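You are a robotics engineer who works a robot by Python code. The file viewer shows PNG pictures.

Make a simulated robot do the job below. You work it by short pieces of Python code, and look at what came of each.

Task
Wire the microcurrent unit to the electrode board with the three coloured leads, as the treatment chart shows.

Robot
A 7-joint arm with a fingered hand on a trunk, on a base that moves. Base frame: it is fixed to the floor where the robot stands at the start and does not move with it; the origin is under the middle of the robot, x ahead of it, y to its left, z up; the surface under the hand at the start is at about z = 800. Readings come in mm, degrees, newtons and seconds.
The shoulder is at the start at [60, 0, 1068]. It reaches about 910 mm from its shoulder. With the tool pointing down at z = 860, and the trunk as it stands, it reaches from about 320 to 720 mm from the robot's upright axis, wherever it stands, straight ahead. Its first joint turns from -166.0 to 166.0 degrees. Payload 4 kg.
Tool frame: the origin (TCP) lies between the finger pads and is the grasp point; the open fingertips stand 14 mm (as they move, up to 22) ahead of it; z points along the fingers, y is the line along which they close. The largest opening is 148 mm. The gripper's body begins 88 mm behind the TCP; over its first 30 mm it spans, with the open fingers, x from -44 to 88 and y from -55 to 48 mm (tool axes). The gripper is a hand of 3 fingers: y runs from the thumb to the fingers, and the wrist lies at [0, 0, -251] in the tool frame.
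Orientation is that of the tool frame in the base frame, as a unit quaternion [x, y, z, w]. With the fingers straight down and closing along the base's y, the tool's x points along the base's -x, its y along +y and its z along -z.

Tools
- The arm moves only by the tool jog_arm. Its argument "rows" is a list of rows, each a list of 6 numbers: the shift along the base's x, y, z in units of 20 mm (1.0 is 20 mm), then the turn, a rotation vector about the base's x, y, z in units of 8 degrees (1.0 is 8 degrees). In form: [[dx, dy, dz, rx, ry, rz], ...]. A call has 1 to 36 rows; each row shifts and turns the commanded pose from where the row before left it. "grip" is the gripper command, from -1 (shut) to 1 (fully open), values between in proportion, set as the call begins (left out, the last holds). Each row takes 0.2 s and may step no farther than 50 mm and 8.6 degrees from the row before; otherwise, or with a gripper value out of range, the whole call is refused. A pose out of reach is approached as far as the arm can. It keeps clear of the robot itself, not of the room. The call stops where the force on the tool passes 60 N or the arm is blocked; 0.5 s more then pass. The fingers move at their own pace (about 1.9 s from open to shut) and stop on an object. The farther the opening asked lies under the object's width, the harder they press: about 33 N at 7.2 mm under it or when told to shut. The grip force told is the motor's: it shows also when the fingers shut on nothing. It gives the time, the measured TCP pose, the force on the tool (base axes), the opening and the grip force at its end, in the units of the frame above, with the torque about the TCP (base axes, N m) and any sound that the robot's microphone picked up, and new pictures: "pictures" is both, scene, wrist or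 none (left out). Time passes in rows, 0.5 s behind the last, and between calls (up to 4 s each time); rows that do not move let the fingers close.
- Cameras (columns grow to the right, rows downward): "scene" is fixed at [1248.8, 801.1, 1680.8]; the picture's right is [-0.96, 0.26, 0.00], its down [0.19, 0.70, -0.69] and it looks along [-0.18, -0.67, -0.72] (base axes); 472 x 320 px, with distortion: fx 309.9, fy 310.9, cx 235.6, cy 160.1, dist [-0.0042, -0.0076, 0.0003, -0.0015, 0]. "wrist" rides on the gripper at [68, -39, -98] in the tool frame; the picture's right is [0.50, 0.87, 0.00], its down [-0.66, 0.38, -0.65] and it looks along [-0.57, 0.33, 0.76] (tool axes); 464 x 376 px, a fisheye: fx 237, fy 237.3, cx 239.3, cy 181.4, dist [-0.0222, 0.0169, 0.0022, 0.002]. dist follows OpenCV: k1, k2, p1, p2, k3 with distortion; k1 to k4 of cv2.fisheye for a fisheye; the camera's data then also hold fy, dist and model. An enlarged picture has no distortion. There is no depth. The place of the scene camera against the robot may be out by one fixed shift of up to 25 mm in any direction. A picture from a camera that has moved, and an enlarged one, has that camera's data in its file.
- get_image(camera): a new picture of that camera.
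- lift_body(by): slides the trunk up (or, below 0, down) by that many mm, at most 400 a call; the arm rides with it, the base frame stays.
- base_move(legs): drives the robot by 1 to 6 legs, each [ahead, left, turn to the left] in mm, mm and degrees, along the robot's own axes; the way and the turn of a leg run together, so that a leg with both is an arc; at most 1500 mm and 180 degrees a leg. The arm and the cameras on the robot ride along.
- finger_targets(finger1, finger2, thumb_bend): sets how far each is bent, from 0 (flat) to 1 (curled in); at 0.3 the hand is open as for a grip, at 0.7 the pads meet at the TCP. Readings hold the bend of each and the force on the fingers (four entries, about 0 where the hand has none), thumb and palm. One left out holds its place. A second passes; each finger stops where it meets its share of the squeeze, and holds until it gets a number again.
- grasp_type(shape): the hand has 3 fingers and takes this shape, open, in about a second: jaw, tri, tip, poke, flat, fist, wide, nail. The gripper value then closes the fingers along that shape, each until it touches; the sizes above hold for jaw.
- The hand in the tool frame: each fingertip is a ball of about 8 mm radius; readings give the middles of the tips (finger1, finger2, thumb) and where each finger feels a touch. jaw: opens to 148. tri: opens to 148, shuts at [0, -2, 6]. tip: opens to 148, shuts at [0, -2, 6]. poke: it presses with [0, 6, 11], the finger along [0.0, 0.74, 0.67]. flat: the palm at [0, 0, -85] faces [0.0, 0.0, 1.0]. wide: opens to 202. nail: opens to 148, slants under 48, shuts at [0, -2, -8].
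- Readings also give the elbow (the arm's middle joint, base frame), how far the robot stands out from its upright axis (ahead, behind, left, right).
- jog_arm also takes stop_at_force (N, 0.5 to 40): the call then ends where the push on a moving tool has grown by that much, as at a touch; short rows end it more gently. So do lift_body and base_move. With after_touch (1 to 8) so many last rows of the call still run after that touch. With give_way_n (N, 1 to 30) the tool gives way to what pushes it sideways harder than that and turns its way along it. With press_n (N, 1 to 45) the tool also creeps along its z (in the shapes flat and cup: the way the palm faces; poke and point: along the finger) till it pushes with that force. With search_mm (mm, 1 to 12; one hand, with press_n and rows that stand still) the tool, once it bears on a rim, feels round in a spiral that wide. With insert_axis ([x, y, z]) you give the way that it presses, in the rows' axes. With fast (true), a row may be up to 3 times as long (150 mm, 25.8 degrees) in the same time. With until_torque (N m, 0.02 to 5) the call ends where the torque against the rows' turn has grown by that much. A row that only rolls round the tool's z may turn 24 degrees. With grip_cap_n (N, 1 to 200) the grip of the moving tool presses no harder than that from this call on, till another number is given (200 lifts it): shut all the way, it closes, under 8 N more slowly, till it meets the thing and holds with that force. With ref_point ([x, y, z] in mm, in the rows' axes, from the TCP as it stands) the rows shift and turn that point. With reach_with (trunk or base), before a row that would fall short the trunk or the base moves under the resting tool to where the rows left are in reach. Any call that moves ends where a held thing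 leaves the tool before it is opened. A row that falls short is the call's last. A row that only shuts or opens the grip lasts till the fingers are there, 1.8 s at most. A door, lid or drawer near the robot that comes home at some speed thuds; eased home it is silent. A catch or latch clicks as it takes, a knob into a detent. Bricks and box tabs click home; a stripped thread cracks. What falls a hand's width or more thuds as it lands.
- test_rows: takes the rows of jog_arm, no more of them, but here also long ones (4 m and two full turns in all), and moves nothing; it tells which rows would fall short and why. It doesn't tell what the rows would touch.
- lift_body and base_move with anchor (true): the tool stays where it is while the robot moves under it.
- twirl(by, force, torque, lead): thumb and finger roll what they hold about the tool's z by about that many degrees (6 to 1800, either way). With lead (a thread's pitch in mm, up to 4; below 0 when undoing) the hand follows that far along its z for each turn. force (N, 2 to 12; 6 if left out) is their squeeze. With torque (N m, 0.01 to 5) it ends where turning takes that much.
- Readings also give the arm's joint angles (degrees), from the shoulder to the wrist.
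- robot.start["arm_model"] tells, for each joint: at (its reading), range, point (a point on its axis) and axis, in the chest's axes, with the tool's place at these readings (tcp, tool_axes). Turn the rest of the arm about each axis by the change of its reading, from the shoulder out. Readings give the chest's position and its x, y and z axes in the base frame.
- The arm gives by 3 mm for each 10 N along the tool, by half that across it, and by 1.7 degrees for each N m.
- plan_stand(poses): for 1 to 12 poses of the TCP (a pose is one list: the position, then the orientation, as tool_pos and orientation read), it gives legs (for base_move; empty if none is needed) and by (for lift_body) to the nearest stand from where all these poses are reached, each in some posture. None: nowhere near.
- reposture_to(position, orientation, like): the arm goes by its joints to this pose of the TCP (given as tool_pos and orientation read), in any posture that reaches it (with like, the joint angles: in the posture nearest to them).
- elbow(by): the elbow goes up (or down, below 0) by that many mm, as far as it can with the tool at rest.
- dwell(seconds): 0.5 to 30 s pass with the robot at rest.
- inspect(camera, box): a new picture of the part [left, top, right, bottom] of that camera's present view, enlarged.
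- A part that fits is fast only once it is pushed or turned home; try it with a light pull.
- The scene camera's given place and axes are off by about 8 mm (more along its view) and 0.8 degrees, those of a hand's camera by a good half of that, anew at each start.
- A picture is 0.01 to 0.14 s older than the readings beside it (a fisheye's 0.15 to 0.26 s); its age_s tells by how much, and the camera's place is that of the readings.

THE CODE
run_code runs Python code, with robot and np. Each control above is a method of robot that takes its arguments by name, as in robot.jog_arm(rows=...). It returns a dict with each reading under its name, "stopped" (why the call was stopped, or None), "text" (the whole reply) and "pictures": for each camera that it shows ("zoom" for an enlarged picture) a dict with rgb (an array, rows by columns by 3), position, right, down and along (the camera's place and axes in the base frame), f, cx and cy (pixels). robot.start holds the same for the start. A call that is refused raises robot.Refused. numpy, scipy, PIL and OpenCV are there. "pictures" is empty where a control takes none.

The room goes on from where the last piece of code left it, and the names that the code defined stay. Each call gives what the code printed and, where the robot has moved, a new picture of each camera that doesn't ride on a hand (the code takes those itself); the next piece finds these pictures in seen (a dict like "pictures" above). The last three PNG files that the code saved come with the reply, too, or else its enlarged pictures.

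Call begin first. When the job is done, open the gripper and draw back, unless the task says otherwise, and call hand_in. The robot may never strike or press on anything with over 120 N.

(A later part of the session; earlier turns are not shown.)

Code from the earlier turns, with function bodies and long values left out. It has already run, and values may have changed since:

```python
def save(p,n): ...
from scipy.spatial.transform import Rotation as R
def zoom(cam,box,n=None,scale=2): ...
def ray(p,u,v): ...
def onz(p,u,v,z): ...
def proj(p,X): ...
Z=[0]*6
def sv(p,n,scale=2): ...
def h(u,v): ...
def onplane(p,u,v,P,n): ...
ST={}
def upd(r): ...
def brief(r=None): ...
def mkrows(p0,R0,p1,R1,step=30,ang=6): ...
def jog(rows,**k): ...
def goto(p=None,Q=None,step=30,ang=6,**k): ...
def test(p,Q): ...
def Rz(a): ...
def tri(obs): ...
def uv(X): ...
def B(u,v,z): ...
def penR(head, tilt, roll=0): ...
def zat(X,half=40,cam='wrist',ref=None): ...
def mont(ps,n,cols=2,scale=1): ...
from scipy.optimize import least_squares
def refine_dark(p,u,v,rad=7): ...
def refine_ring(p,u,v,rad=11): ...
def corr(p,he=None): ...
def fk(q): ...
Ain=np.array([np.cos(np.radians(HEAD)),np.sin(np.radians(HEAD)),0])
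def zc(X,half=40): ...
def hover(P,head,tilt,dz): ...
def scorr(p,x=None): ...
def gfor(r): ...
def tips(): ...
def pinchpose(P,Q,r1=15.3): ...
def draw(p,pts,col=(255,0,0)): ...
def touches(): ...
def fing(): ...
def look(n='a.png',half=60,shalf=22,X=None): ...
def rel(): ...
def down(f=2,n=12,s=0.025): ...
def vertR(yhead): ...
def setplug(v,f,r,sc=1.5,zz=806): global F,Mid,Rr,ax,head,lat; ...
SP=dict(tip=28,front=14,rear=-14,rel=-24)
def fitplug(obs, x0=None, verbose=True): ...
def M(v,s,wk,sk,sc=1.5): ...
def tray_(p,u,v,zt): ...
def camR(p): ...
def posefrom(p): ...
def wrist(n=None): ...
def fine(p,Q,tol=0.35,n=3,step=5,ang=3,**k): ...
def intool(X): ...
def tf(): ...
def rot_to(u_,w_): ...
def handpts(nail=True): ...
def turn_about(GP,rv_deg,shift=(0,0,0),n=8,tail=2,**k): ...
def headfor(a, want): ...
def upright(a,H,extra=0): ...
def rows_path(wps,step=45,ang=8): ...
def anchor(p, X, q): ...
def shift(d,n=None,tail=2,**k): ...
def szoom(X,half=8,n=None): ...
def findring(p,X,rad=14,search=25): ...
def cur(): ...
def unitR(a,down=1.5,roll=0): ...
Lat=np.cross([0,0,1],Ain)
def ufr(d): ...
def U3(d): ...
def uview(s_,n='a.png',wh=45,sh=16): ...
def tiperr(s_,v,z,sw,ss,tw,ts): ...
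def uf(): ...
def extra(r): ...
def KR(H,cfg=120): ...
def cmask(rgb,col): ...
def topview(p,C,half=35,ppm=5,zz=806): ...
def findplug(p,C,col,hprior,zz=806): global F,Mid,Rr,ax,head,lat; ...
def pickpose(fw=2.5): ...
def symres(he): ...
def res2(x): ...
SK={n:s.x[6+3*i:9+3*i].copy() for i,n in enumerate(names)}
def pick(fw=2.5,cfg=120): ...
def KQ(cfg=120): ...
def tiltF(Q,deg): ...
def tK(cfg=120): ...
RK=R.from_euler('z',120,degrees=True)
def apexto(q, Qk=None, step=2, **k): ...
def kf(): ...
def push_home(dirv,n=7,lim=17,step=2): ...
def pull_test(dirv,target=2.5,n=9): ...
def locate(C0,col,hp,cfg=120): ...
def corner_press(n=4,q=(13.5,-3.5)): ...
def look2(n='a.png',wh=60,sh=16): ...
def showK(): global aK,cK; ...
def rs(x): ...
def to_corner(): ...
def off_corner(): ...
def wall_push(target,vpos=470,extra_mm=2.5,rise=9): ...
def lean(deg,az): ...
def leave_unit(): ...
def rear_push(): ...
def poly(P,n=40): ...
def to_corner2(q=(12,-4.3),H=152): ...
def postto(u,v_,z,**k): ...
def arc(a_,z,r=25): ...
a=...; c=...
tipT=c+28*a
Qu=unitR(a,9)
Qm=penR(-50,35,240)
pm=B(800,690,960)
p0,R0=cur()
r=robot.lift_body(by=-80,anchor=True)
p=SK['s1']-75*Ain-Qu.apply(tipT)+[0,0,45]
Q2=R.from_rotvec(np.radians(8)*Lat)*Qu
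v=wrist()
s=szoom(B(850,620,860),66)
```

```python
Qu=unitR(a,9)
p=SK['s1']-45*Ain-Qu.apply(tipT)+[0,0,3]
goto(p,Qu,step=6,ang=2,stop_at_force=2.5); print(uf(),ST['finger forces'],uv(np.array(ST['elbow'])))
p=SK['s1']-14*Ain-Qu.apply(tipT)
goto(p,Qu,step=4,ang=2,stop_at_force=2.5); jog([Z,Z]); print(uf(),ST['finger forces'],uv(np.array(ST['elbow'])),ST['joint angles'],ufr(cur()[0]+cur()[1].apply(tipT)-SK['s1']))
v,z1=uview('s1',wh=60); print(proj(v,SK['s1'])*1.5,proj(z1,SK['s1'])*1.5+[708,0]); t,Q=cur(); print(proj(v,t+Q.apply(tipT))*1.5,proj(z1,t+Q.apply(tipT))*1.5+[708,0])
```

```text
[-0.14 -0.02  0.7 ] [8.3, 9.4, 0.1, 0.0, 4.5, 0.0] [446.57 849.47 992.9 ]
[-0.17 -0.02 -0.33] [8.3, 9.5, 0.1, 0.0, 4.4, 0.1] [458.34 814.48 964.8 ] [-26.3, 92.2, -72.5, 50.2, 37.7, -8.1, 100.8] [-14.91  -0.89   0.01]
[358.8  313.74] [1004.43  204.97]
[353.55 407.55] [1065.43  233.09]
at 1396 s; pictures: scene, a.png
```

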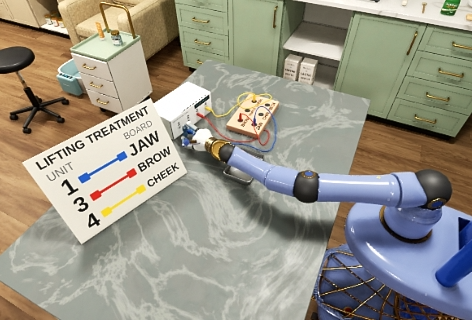

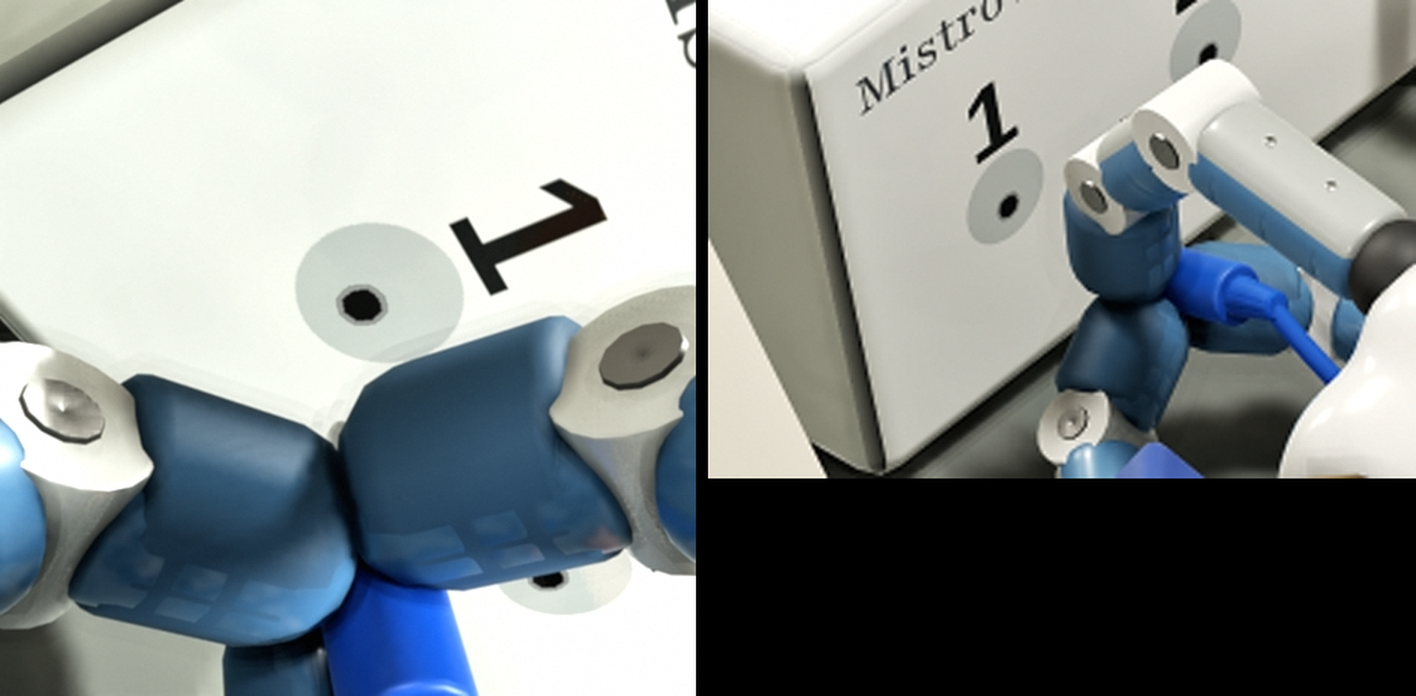

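```python
r=robot.elbow(by=60); upd(r); print(r['stopped'],uv(np.array(ST['elbow'])),ST['joint angles'],ufr(cur()[0]+cur()[1].apply(tipT)-SK['s1']))
t,Q=cur(); v=zc(t+Q.apply(c-3*a),80); z1=szoom(t+Q.apply(c+8*a),11)
pts=[t+Q.apply(c+k*a) for k in (28,14,-14,-24)]
mont([draw(v,pts),draw(z1,pts)],'a.png',scale=1.5); print([proj(v,P)*1.5 for P in pts],[proj(z1,P)*1.5+[708,0] for P in pts],proj(v,SK['s1'])*1.5,proj(z1,SK['s1'])*1.5+[708,0])
```

```text
None [ 467.    791.98 1011.6 ] [-20.4, 86.9, -50.0, 46.9, 57.2, -16.6, 60.0] [-14.89  -1.69  -0.53]
[array([336.46, 183.12]), array([343.11, 248.2 ]), array([360.07, 414.2 ]), array([367.75, 489.3 ])] [array([976.47, 221.06]), array([1032.72,  242.42]), array([1147.23,  285.9 ]), array([1188.8 ,  301.68])] [340.91 108.25] [907.31 190.85]
at 1398 s; pictures: scene, a.png
```

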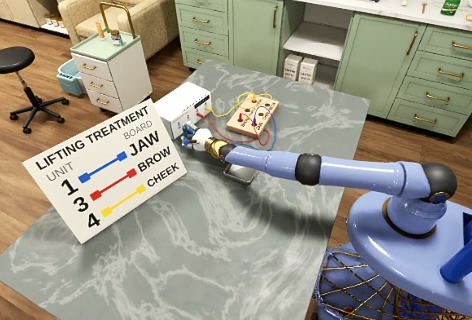

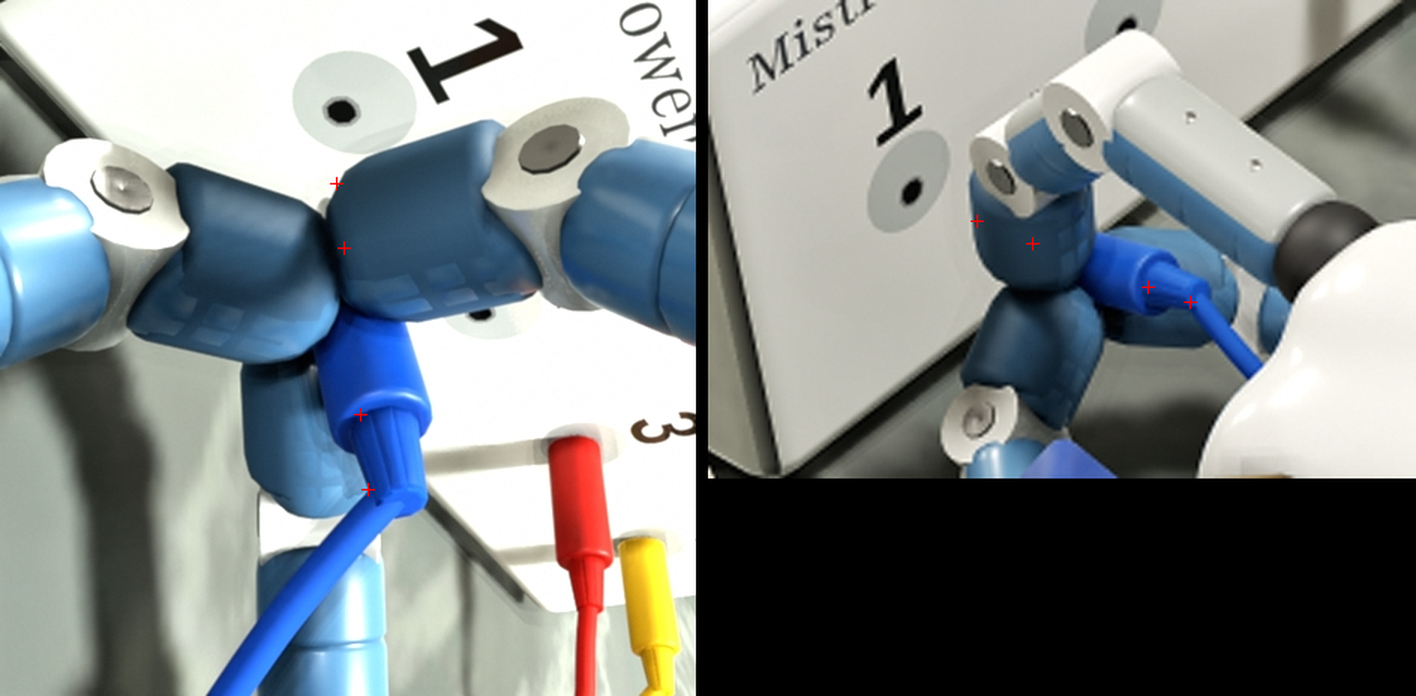

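```python
cA,aA=fitplug(M(v,z1,dict(rear=(379,421),rel=(400,497)),dict(rear=(1153,279),rel=(1196,293))),(c,a))
Pback=cur()[0].copy()
shift(-12*Ain+[0,0,25],n=6,stop_at_force=2.5)
t,Q=cur(); goto(None,Q*R.from_euler('z',28,degrees=True),ang=4,stop_at_force=2.5); jog([Z,Z]); print(ST['joint angles'],ST['finger forces'])
t,Q=cur(); v=zc(t+Q.apply(c-3*a),70); z1=szoom(t+Q.apply(c+8*a),10)
mont([v,z1],'a.png',scale=1.5)
```

```text
centre [ -0.48   4.03 -10.42] axis [-0.02 -0.17  0.99] angle to z 9.8 res [ 0.   0.1 -0.1  0.1 -0.1  0.1 -0.2 -0.2  0. ]
[-17.8, 76.8, -34.0, 55.2, 46.4, -23.0, 81.7] [8.3, 9.4, 0.1, 0.1, 4.5, 0.1]
at 1402 s; pictures: scene, a.png
```

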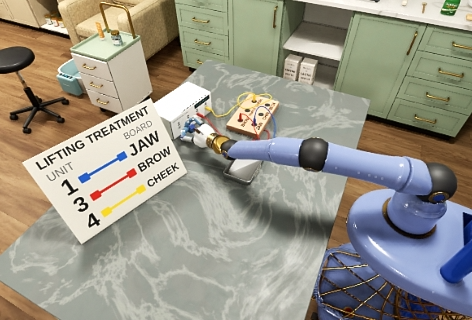

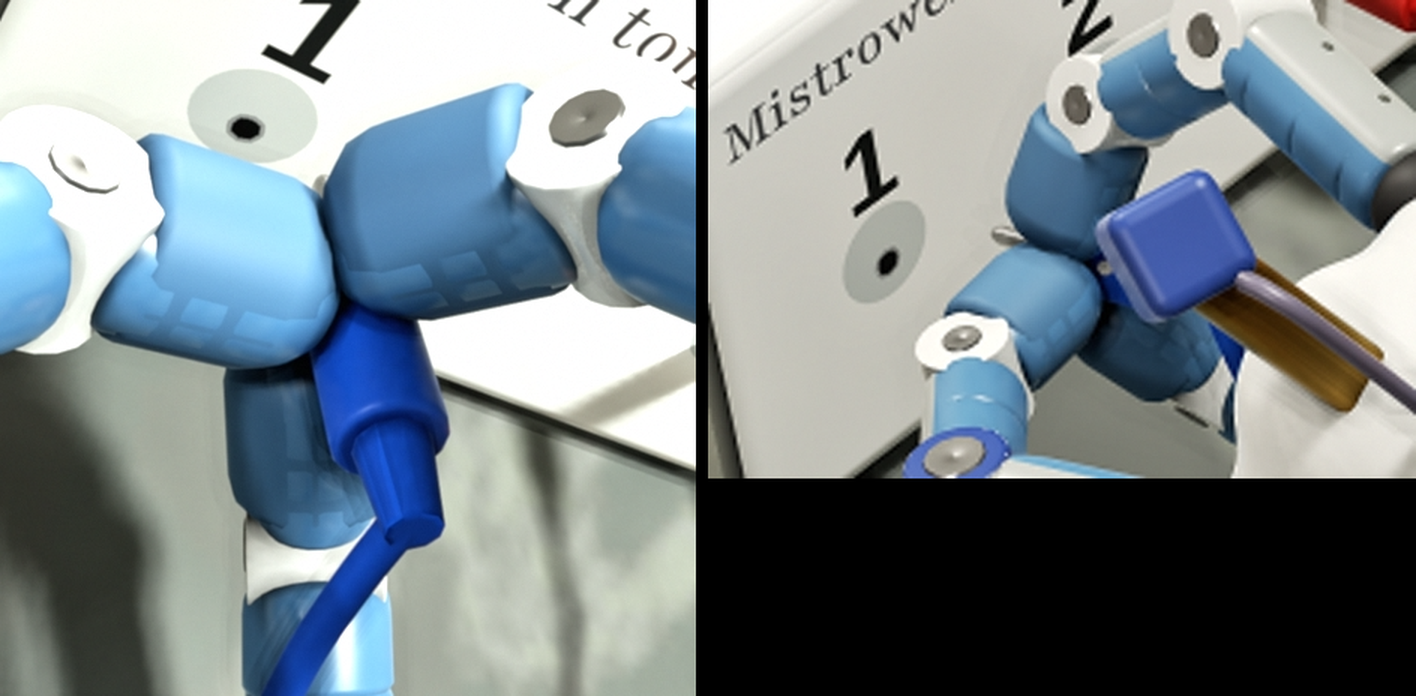

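```python
z1a,e=anchor(z1,SK['s1'],((888-708)/1.5,262/1.5)); print(e, proj(v,SK['s1'])*1.5)
c,a=fitplug(M(v,z1a,dict(tip=(323,181),rear=(389,440),rel=(414,531)),dict(tip=(995,233))),(cA,aA)); showK()
c1,a1=fitplug(M(v,z1a,dict(tip=(323,181),rear=(389,440),rel=(414,531)),{}),(cA,aA)); print(c+28*a,c1+28*a1,cA+28*aA)
```

```text
[ 0.81 -0.14  0.13] [239.41 132.86]
centre [  0.4    4.12 -12.16] axis [-0.07 -0.13  0.99] angle to z 8.4 res [-0.3  0.1  0.1  0.2 -0.1 -0.2  0.2 -0.7  0. ]
K centre [ -3.76  -1.71 -12.16] axis [0.15 0.01 0.99] tip [ 0.34 -1.48 15.54] rear low rim [-12.04  -2.19 -25.08]
centre [  5.71   0.62 -18.31] axis [-0.12 -0.08  0.99] angle to z 8.0 res [-0.   0.   0.1 -0.  -0.1  0.  -0. ]
[-1.45  0.44 15.54] [ 2.47 -1.57  9.41] [-1.07 -0.68 17.18]
at 1402 s; pictures: none, as the robot has not moved
```

```python
t,Q=cur(); obs=M(v,z1a,dict(tip=(323,181),rear=(389,440),rel=(414,531)),dict(tip=(995,233)))
def rs(x):
    aa=x[3:]/np.linalg.norm(x[3:]); out=[]
    for p,k,q in obs:
        X=t+Q.apply(x[:3]+SP[k]*aa); d=np.linalg.norm(X-p['position']); out+=list((proj(p,X)-np.array(q))*d/p['f']*(1 if d<500 else 0.4))
    out+=list(0.6*((x[:3]-19*aa)-(cA-19*aA)))
    return np.r_[out,np.linalg.norm(x[3:])-1]
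sol=least_squares(rs,np.r_[c,a]); c=sol.x[:3]; a=sol.x[3:]/np.linalg.norm(sol.x[3:]); print(c,a,sol.fun.round(1)); showK(); tipT=c+28*a
Qu=unitR(a,14); print('tool z',ufr(Qu.apply([0,0,1])),'plug',ufr(Qu.apply(a)),'Ain',ufr(Ain))
for dn in (10,12,14,16):
    Q_=unitR(a,dn); p=SK['s1']-Q_.apply(tipT); print(dn,ufr(Q_.apply([0,0,1])),uv(p+Q_.apply([0,0,-251])),[uv(p+Q_.apply([62*np.cos(t_),62*np.sin(t_),-45]))[2] for t_ in np.radians([30,150,270])])
```

```text
[ -0.94   4.99 -10.58] [-0.05 -0.14  0.99] [-0.3  0.1  0.   0.2 -0.2 -0.2  0.  -0.7  0.1  0.3 -0.1 -0. ]
K centre [ -3.85  -3.31 -10.58] axis [0.15 0.03 0.99] tip [ 0.31 -2.61 17.1 ] rear low rim [-12.07  -4.7  -23.47]
tool z [ 0.99 -0.1  -0.13] plug [ 0.97 -0.   -0.24] Ain [1. 0. 0.]
10 [ 0.99 -0.1  -0.06] [778.89 726.06 863.92] [np.float64(913.9533350809749), np.float64(821.5762447230971), np.float64(820.6461456456786)]
12 [ 0.99 -0.1  -0.09] [779.61 725.86 873.15] [np.float64(915.9162295926171), np.float64(824.0526238163942), np.float64(822.5874002117247)]
14 [ 0.99 -0.1  -0.13] [780.64 725.59 882.35] [np.float64(917.7951546112794), np.float64(826.5556864319242), np.float64(824.5601487084289)]
16 [ 0.98 -0.1  -0.16] [781.99 725.25 891.51] [np.float64(919.587850138443), np.float64(829.0822471392393), np.float64(826.5621633589051)]
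at 1402 s; pictures: none, as the robot has not moved
```

```python
Qu=unitR(a,14.5); au=Qu.apply(a)
p=SK['s1']-20*Ain-Qu.apply(tipT)+[0,0,18]
goto(p,Qu,step=4,ang=4,stop_at_force=2.5)
p=SK['s1']-6*au-Qu.apply(tipT)
goto(p,Qu,step=3,ang=2,stop_at_force=2.5); jog([Z,Z]); t,Q=cur(); tp=t+Q.apply(tipT); print(uf(),ST['finger forces'],uv(np.array(ST['elbow'])),ST['joint angles'],ufr(tp-SK['s1']),uv(t+Q.apply([0,0,-251])))
v=zc(t+Q.apply(c+3*a),62); z1=szoom(t+Q.apply(c+8*a),10)
pts=[t+Q.apply(c+k*a) for k in (28,-14,-24)]+[SK['s1']]
mont([draw(v,pts),draw(z1,pts)],'a.png',scale=1.5); print([proj(v,P)*1.5 for P in pts],[proj(z1,P)*1.5+[708,0] for P in pts])
```

```text
goto err [ 1.3   0.21 -2.28] 0.51
[-0.16  0.22 -0.26] [8.4, 9.5, 0.0, 0.0, 4.4, 0.0] [476.74 769.62 996.7 ] [-16.8, 89.4, -48.9, 38.4, 69.3, -15.8, 45.9] [-5.18  0.94 -0.64] [776.46 727.62 886.26]
[array([309.74, 186.77]), array([391.12, 485.62]), array([418.06, 584.52]), array([321.97, 157.88])] [array([971.42, 219.45]), array([1134.4,  262.4]), array([1174.17,  272.88]), array([953.21, 202.4 ])]
at 1406 s; pictures: scene, a.png
```

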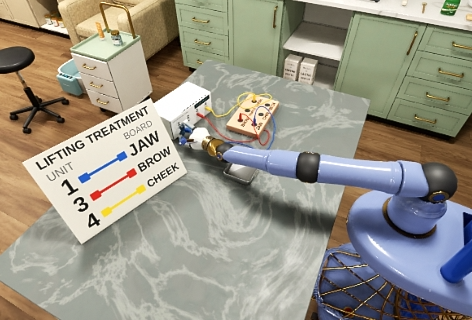

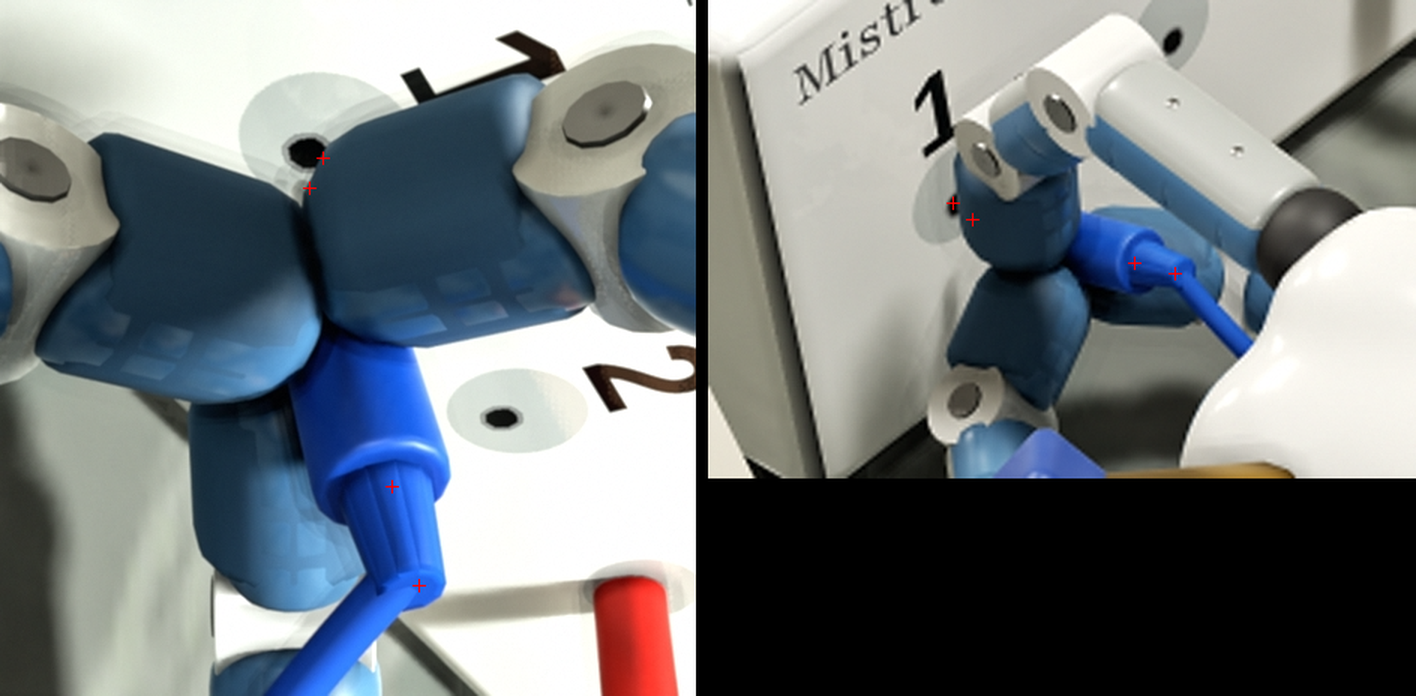

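```python
va,e=anchor(v,SK['s1'],(307/1.5,152/1.5)); print('cam shift',ufr(e))
o,d=ray(va,307/1.5,186/1.5); dist=np.linalg.norm(tp-v['position']); X=o+d*dist; print(ufr(X-SK['s1']))
za,e2=anchor(z1,SK['s1'],((956-708)/1.5,203/1.5))
Xr,er=tri([(va,(387/1.5,483/1.5)),(za,((1138-708)/1.5,260/1.5))]); print('rear',ufr(Xr-SK['s1']),er,'tip from rear',ufr(Xr+42*au-SK['s1']))
dl=(SK['s1']-1.5*au)-X; print(ufr(dl))
shift(dl,n=4,stop_at_force=2); print(uf())
t,Q=cur(); v=zc(t+Q.apply(tipT),22); z1=szoom(t+Q.apply(c+8*a),10); mont([v,z1],'a.png',scale=1.5)
```

```text
cam shift [-0.33 -1.25  1.24]
[-5.46 -0.1   0.37]
rear [-47.16   1.86  12.19] [0.1, 0.1] tip from rear [-6.5   1.86  1.68]
[4.01 0.1  0.01]
[-0.03  0.02 -0.27]
at 1408 s; pictures: scene, a.png
```

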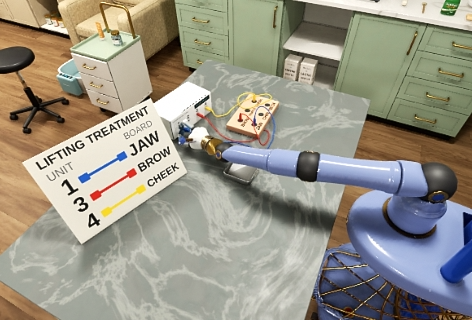

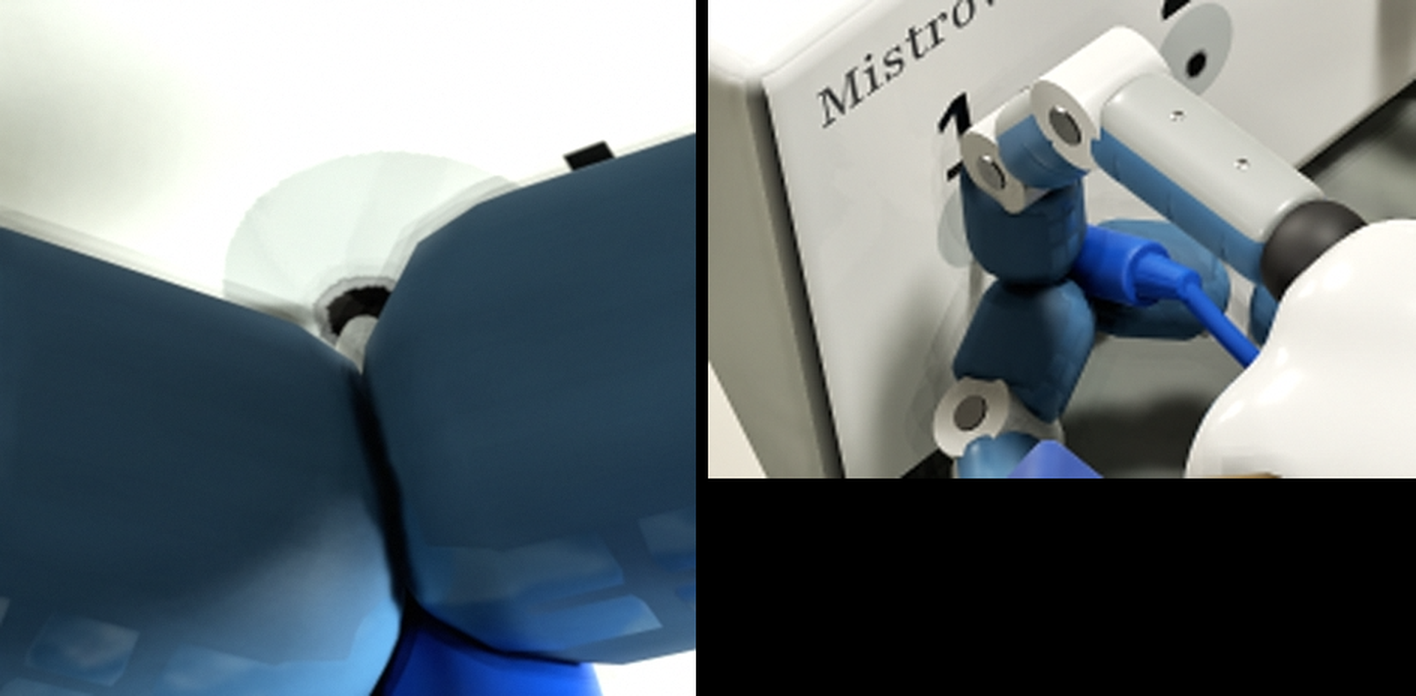

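```python
P0=cur()[0].copy()
for i in range(5):
    shift(1.5*au,n=2,stop_at_force=3); f=uf(); print(ufr(cur()[0]-P0),f,ST['finger forces'])
    if ST['stopped'] or f[0]<-2: break
t,Q=cur(); v=zc(t+Q.apply(c+5*a),55); z1=szoom(t+Q.apply(c+8*a),10); mont([v,z1],'a.png',scale=1.5)
```

```text
[ 1.35 -0.78 -0.5 ] [0.   0.4  0.22] [8.4, 9.5, 0.0, 0.0, 4.5, 0.0]
[ 2.75  0.65 -0.82] [-0.27  0.33  0.19] [8.5, 9.4, 0.0, 0.1, 4.4, 0.1]
STOPPED: stopped in row 4: the force on the tool changed by as much as was asked; the commanded pose now lies on the row's line, as far along as the tool got
[ 2.7  -0.35 -1.04] [-3.86 -1.06  1.37] [9.4, 10.4, 0.1, 0.0, 4.2, 0.1]
at 1411 s; pictures: scene, a.png
```

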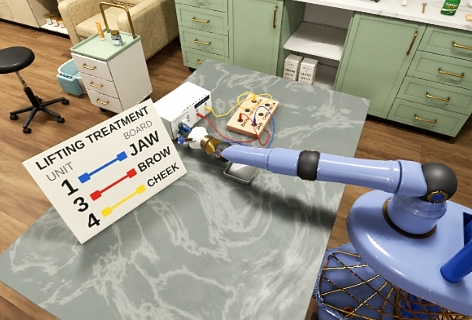

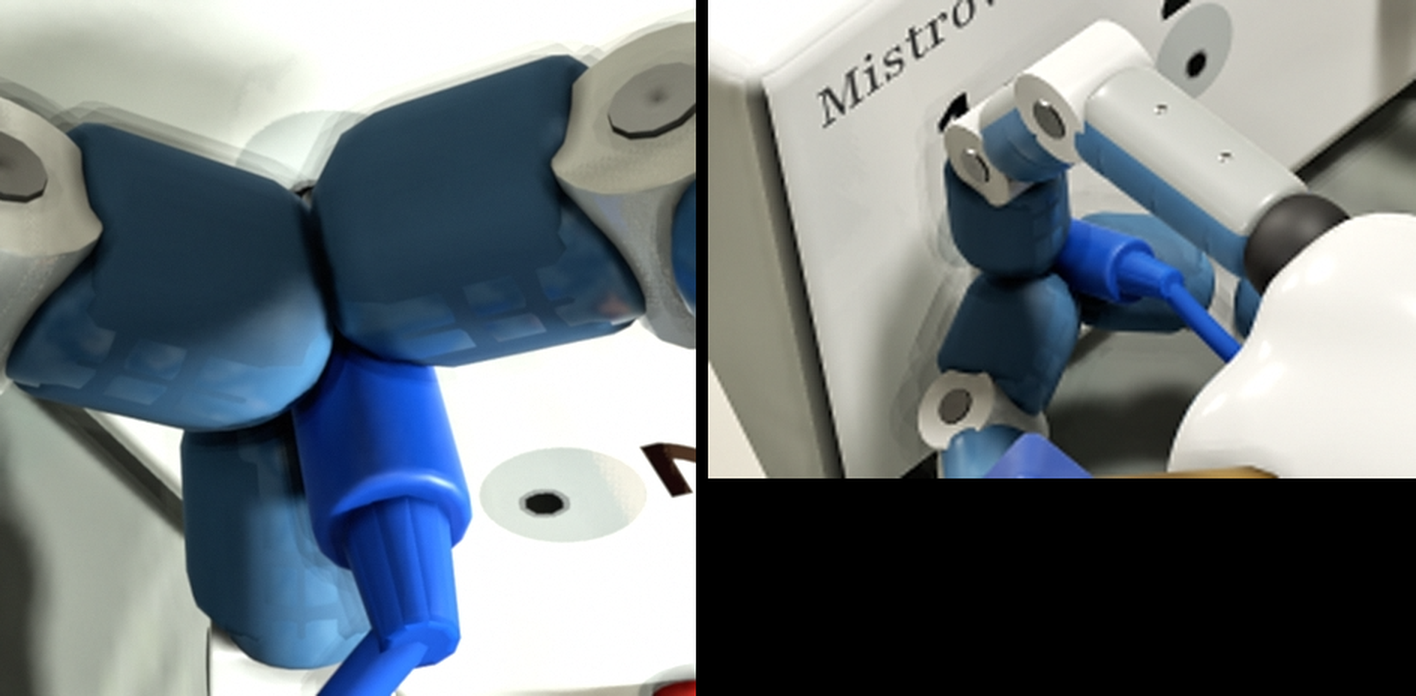

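```python
shift(U3([-1.2,-0.6,0.9]),n=2); print(ufr(cur()[0]-P0),uf())
for i in range(4):
    shift(U3([1.3,0,-0.15]),n=2,stop_at_force=3); f=uf(); print(ufr(cur()[0]-P0),f,ST['finger forces'])
    if ST['stopped'] or f[0]<-2: break
t,Q=cur(); v=zc(t+Q.apply(c+5*a),55); z1=szoom(t+Q.apply(c+8*a),10); mont([v,z1],'a.png',scale=1.5)
```

```text
[ 2.11 -0.56 -1.01] [ 0.23 -0.06 -0.27]
[ 2.44 -0.73 -1.01] [-1.43  0.58  0.46] [8.7, 9.4, 0.1, 0.0, 4.9, 0.1]
STOPPED: stopped in row 2: the force on the tool changed by as much as was asked; the commanded pose now lies on the row's line, as far along as the tool got
[ 2.86 -0.86 -0.73] [-1.38  0.17  0.1 ] [8.6, 9.8, 0.1, 0.0, 3.9, 0.0]
at 1414 s; pictures: scene, a.png
```

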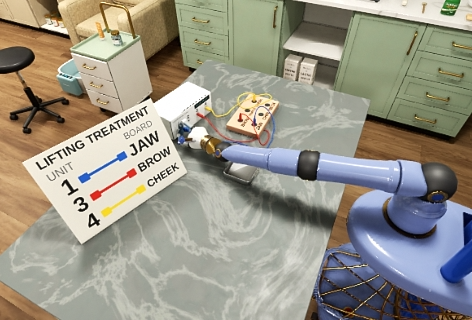

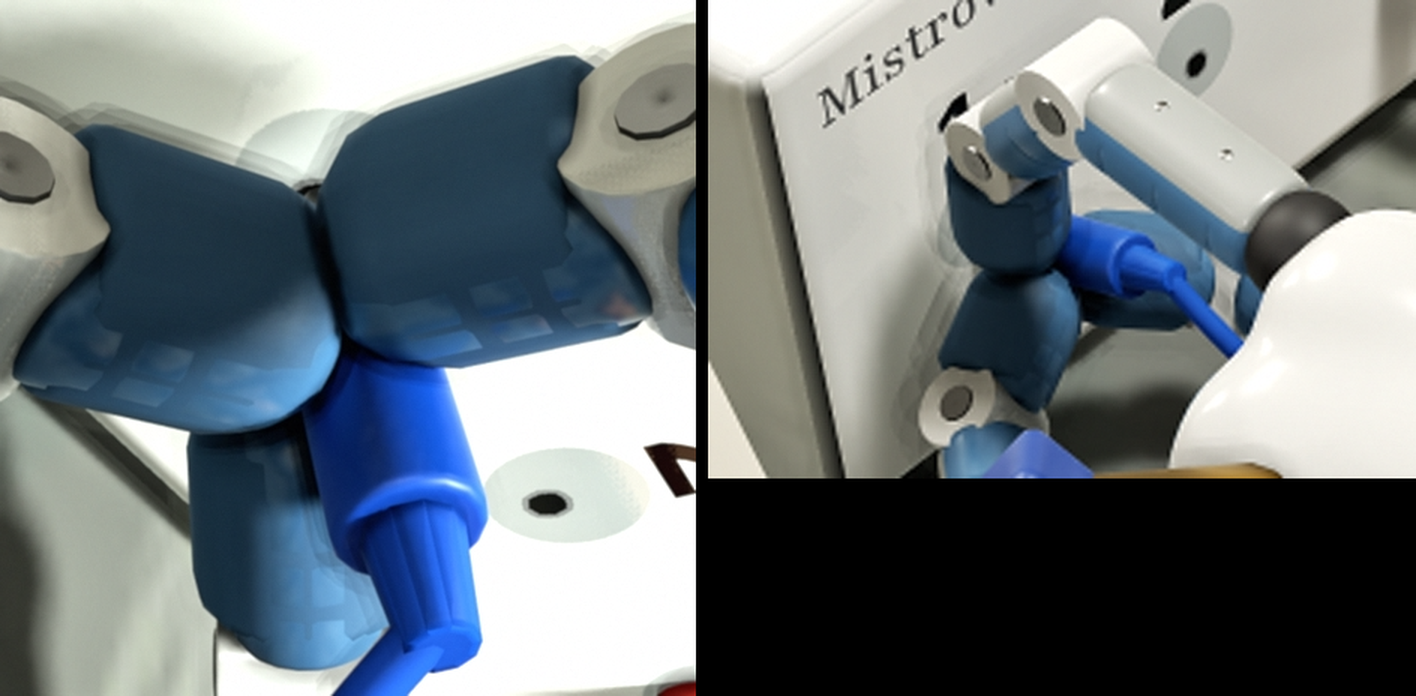

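```python
t,Q=cur(); va_=zc(t+Q.apply(tipT),14); shift(U3([-2.5,0,0]),n=2); print(ufr(cur()[0]-P0),uf())
t,Q=cur(); v=zc(t+Q.apply(tipT),14); mont([va_,v],'a.png',scale=1.5); print('right',ufr(v['right']),'down',ufr(v['down']),'px/mm',1.5*v['f']/np.linalg.norm(SK['s1']-v['position']))
```

```text
[ 0.89 -2.76  0.41] [-0.07  0.42 -0.28]
right [ 0.07 -0.49  0.87] down [-0.76 -0.59 -0.27] px/mm 19.309268751773963
at 1415 s; pictures: scene, a.png
```

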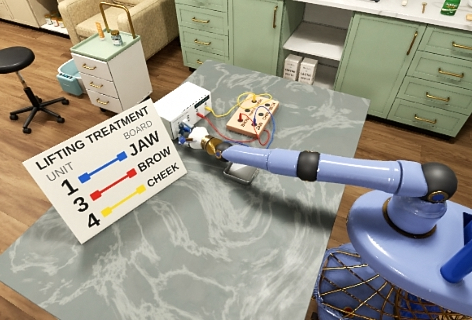

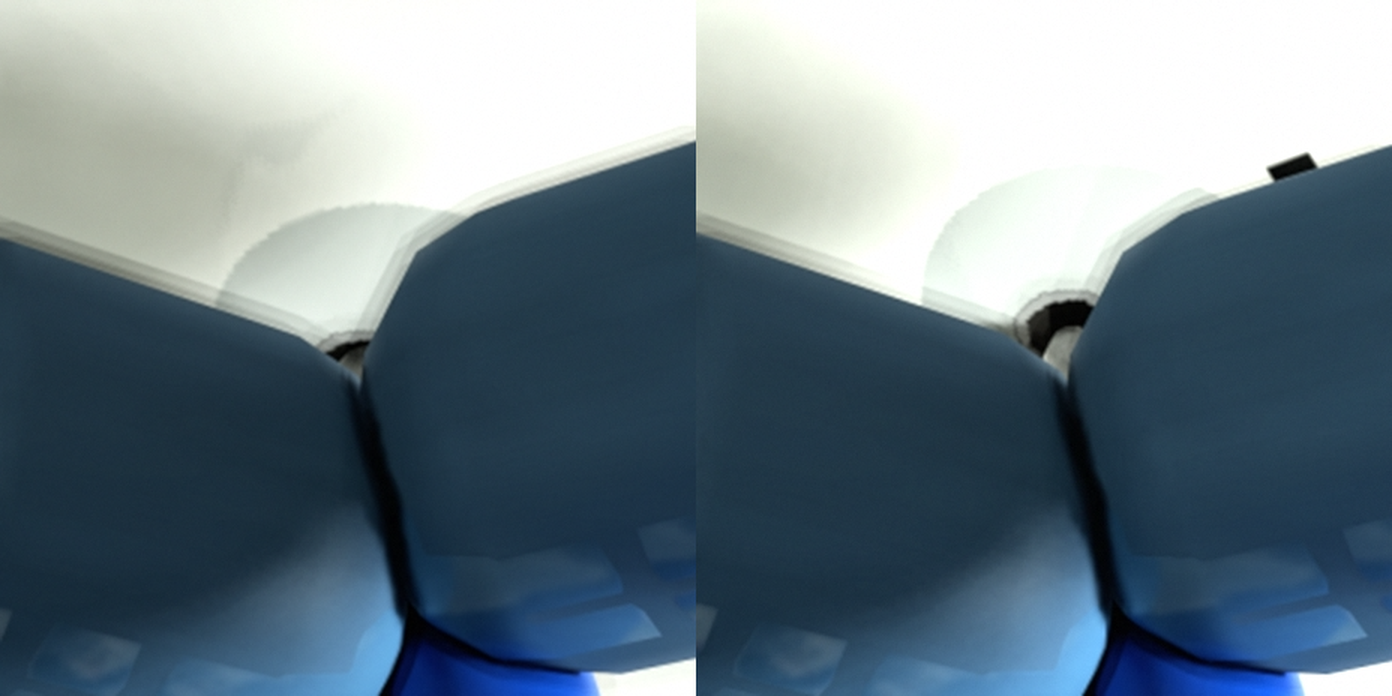

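```python
shift(U3([2.5,0.25,-0.45]),n=3,stop_at_force=4); print(ufr(cur()[0]-P0),uf())
for i in range(5):
    f=uf(); adv=0.3 if f[0]<-3.5 else 0.9
    shift(U3([adv,0,-1.5]),n=2,stop_at_force=5); f=uf(); print(ufr(cur()[0]-P0),f,ST['finger forces'])
    if ST['stopped'] or f[2]>4 or f[0]<-6: break
t,Q=cur(); v=zc(t+Q.apply(c+5*a),55); z1=szoom(t+Q.apply(c+8*a),10); mont([v,z1],'a.png',scale=1.5)
```

```text
[ 2.83 -0.88 -1.36] [-0.72  0.37  0.07]
[ 4.46 -0.41 -1.07] [-4.31 -0.25  2.53] [11.4, 10.2, 0.1, 0.0, 3.5, 0.1]
[ 4.51  0.29 -2.61] [-3.23  0.79  4.  ] [10.9, 9.5, 0.0, 0.1, 3.0, 0.0]
[ 5.3   0.44 -2.96] [-4.99 -0.08  2.6 ] [11.2, 10.7, 0.0, 0.1, 3.0, 0.0]
[ 6.15  1.43 -4.46] [-3.82  0.81  3.88] [12.7, 10.4, 0.0, 0.1, 2.7, 0.0]
[ 5.58  0.75 -6.28] [-1.01  1.75  4.68] [13.1, 8.2, 0.0, 0.0, 2.3, 0.0]
at 1421 s; pictures: scene, a.png
```

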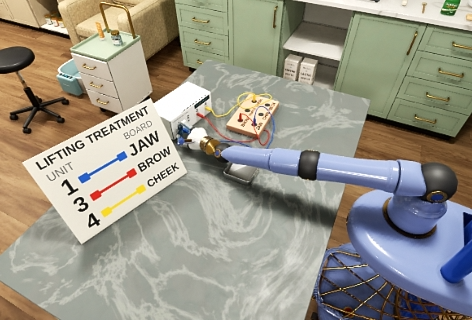

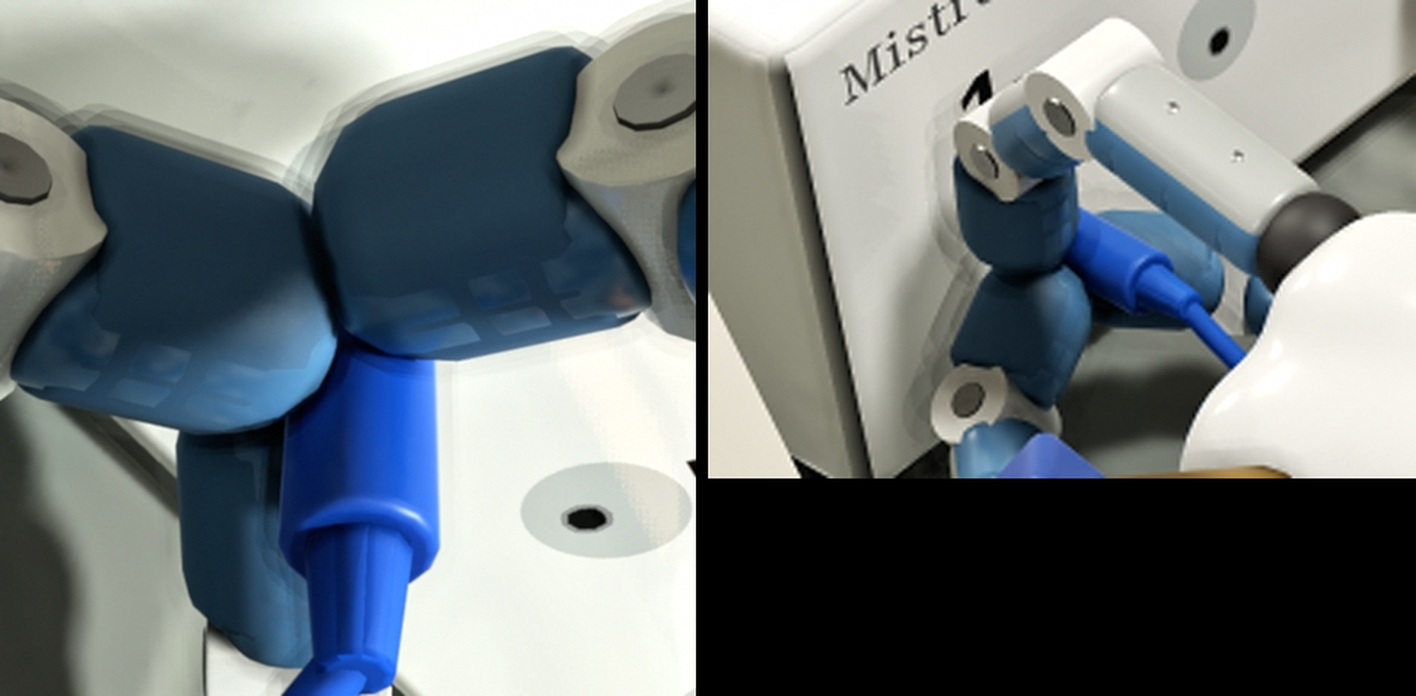

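```python
def plugstate(v,z1,w2,s2,wrear,srear,wrel,srel):
    f=lambda q:(q[0]/1.5,q[1]/1.5); g=lambda q:((q[0]-708)/1.5,q[1]/1.5)
    va,_=anchor(v,SK['s2'],f(w2)); za,_=anchor(z1,SK['s2'],g(s2))
    X1,e1=tri([(va,f(wrear)),(za,g(srear))]); X2,e2=tri([(va,f(wrel)),(za,g(srel))])
    print('rear',ufr(X1-SK['s1']),e1,'rel',ufr(X2-SK['s1']),e2,'depth',round(42-np.linalg.norm(X1-SK['s1']),1))
    return X1,X2
X1,X2=plugstate(v,z1,(586,518),(1219,41),(360,543),(1150,284),(352,675),(1190,308))
t,Q=cur(); print('tcp',ufr(t-SK['s1']),[ufr(t+Q.apply(f)-SK['s1']) for f in ST['fingertips']])
```

```text
rear [-37.7    3.11   2.94] [0.3, 0.3] rel [-48.17   3.93   3.34] [0.1, 0.1] depth 4.1
tcp [-11.09   4.87  -1.85] [array([-16.82,  10.14,   9.37]), array([-20.56,  -4.89,  -9.04]), array([-22.46,  11.85,  -3.88])]
at 1421 s; pictures: none, as the robot has not moved
```

```python
for i in range(5):
    shift(U3([1.4,-0.35,0.1]),n=2,stop_at_force=5); f=uf(); print(ufr(cur()[0]-P0),f,ST['finger forces'])
    if ST['stopped'] or f[2]>6 or f[0]<-6.5: break
t,Q=cur(); v=zc(t+Q.apply(c+5*a),55); z1=szoom(t+Q.apply(c+8*a),10); mont([v,z1],'a.png',scale=1.5)
print('tcp',ufr(t-SK['s1']),[ufr(t+Q.apply(f)-SK['s1']) for f in ST['fingertips']])
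```

```text
[ 6.84  1.74 -5.66] [-2.83  2.48  4.36] [14.0, 8.7, 0.0, 0.0, 2.1, 0.0]
[ 8.84  1.15 -6.44] [-3.08  3.17  4.25] [14.7, 9.3, 0.0, 0.0, 1.8, 0.1]
[ 9.57  0.57 -5.61] [-7.09  2.1   3.98] [15.6, 10.9, 0.0, 0.1, 2.0, 0.1]
tcp [-7.1   4.69 -1.18] [array([-12.87,   8.56,  12.18]), array([-16.55,  -5.1 ,  -8.35]), array([-17.04,  11.24,  -3.48])]
at 1424 s; pictures: scene, a.png
```

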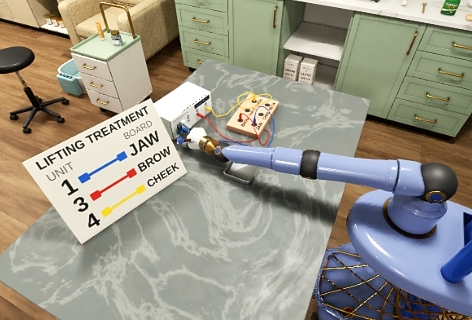

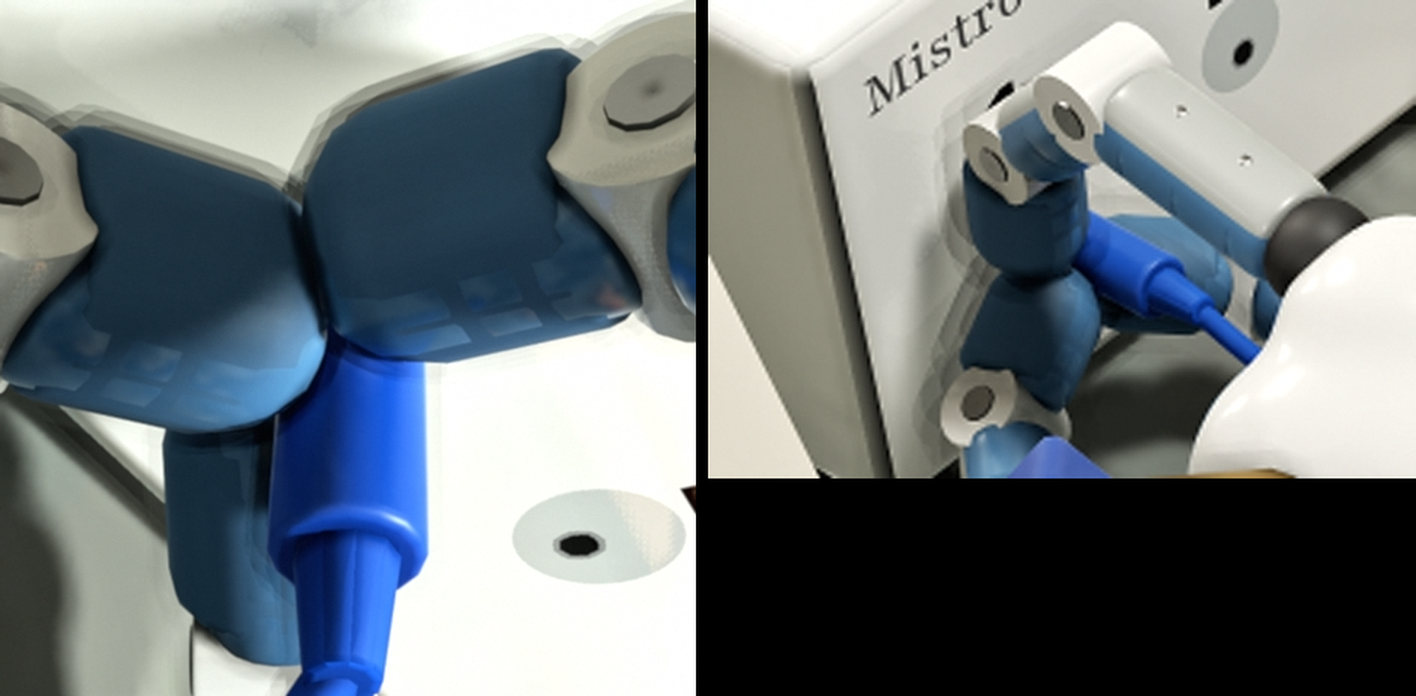

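```python
X1,X2=plugstate(v,z1,(579,545),(1243,52),(348,547),(1163,287),(339,681),(1203,312))
va,e=anchor(v,SK['s2'],(579/1.5,545/1.5)); print('hand reading offset',ufr(e))
shift(U3([-0.8,0.6,1.2]),n=2); print(uf())
jog([Z]*4,grip=gfor(18.5)); print(uf(),ST['finger forces'])
t,Q=cur(); GP=RK.inv().apply([0,-1.0,-8.]); now=t+Q.apply(GP)+e
want=SK['s1']+(X1-SK['s1'])*24/np.linalg.norm(X1-SK['s1']); print(ufr(now-SK['s1']),ufr(want-SK['s1']))
turn_about(GP,np.array([0,0,3.])+1.0*Lat,shift=want-now,n=6,stop_at_force=3); print(uf(),ST['finger forces'],ufr(cur()[1].apply([0,0,1])))
t,Q=cur(); v=zc(t+Q.apply([0,0,-3]),55); z1=szoom(t+Q.apply([0,0,0]),10); mont([v,z1],'a.png',scale=1.5)
```

```text
rear [-33.58   1.81   1.8 ] [0.4, 0.4] rel [-44.45   2.91   2.32] [0.1, 0.1] depth 8.3
hand reading offset [-0.35 -0.27  0.11]
[-4.93  2.66  2.45]
[-0.8  -0.22 -0.11] [0.1, 0.1, 0.0, 0.0, 0.0, 0.0]
[-15.66   5.81  -0.65] [-23.93   1.29   1.28]
[-0.29 -0.25 -0.11] [0.0, 0.0, 0.0, 0.1, 0.1, 0.0] [ 0.99 -0.05 -0.15]
at 1430 s; pictures: scene, a.png
```

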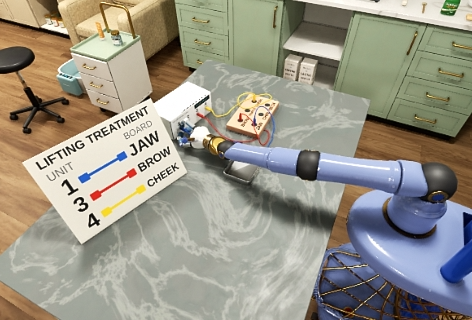

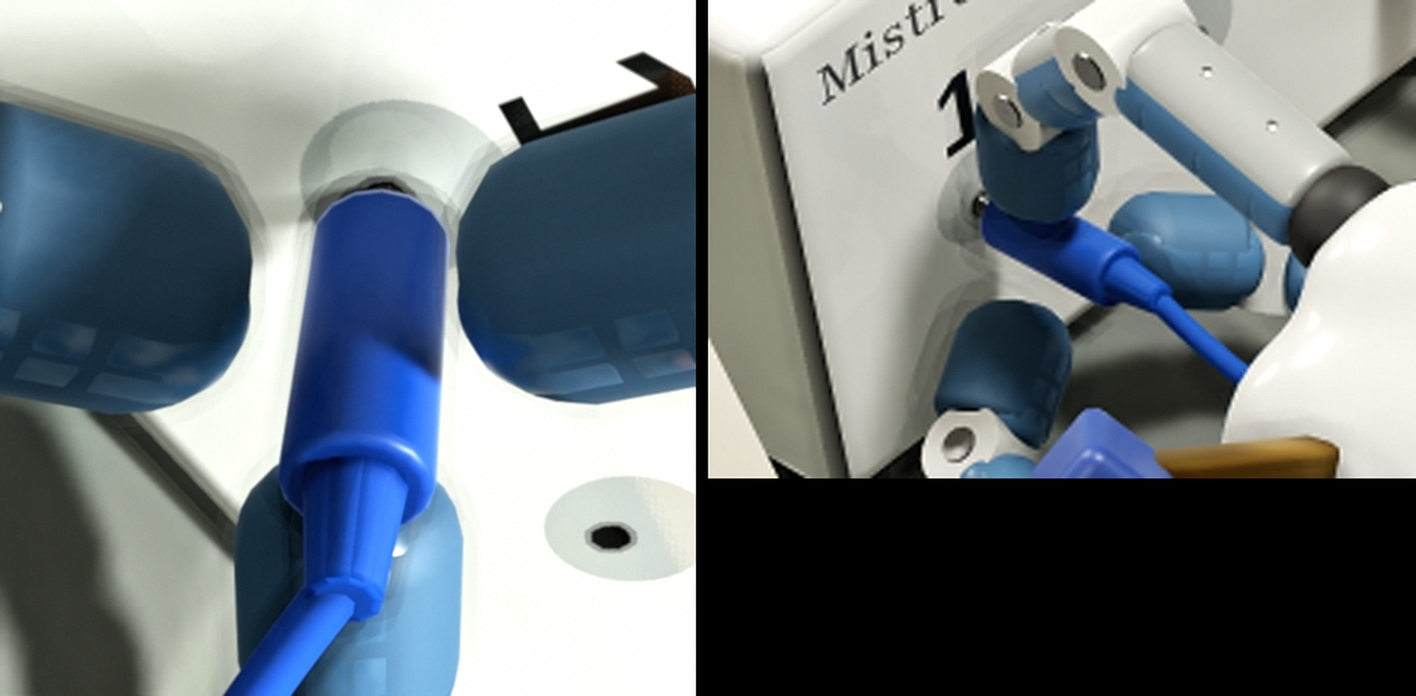

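```python
X1,X2=plugstate(v,z1,(611,537),(1199,20),(358,478),(1122,278),(341,599),(1161,299))
shift(0.8*np.array(v['right']),n=1)
jog([Z]*6,grip=-1,grip_cap_n=14); print(uf(),ST['finger forces'],tK())
sn=push_home(Ain,n=3); print(uf())
t,Q=cur(); v=zc(t+Q.apply([0,0,-3]),55); z1=szoom(t+Q.apply([0,0,0]),10); mont([v,z1],'a.png',scale=1.5)
```

```text
rear [-44.17  11.55   8.53] [0.7, 0.7] rel [-52.31  10.58   7.54] [0.6, 0.6] depth -4.4
[0.86 0.05 0.55] [11.4, 9.2, 0.1, 0.0, 10.1, 0.1] [[-5.3, 3.9, -3.2], [-1.1, -4.3, -8.2], [5.6, 3.2, -9.4]]
[1193.9 -175.7  847.2] [0.06 1.02 1.59] [12.7, 10.0, 0.0, 0.0, 11.1, 0.0] []
[1194.6 -175.8  846.8] [-4.35  5.51  1.58] [14.4, 12.4, 0.0, 0.1, 12.3, 0.0] []
[1195.2 -176.9  847.6] [-10.35  10.45   1.06] [16.5, 14.8, 0.0, 0.0, 13.9, 0.1] []
[-14.58  -1.9    1.06]
at 1435 s; pictures: scene, a.png
```

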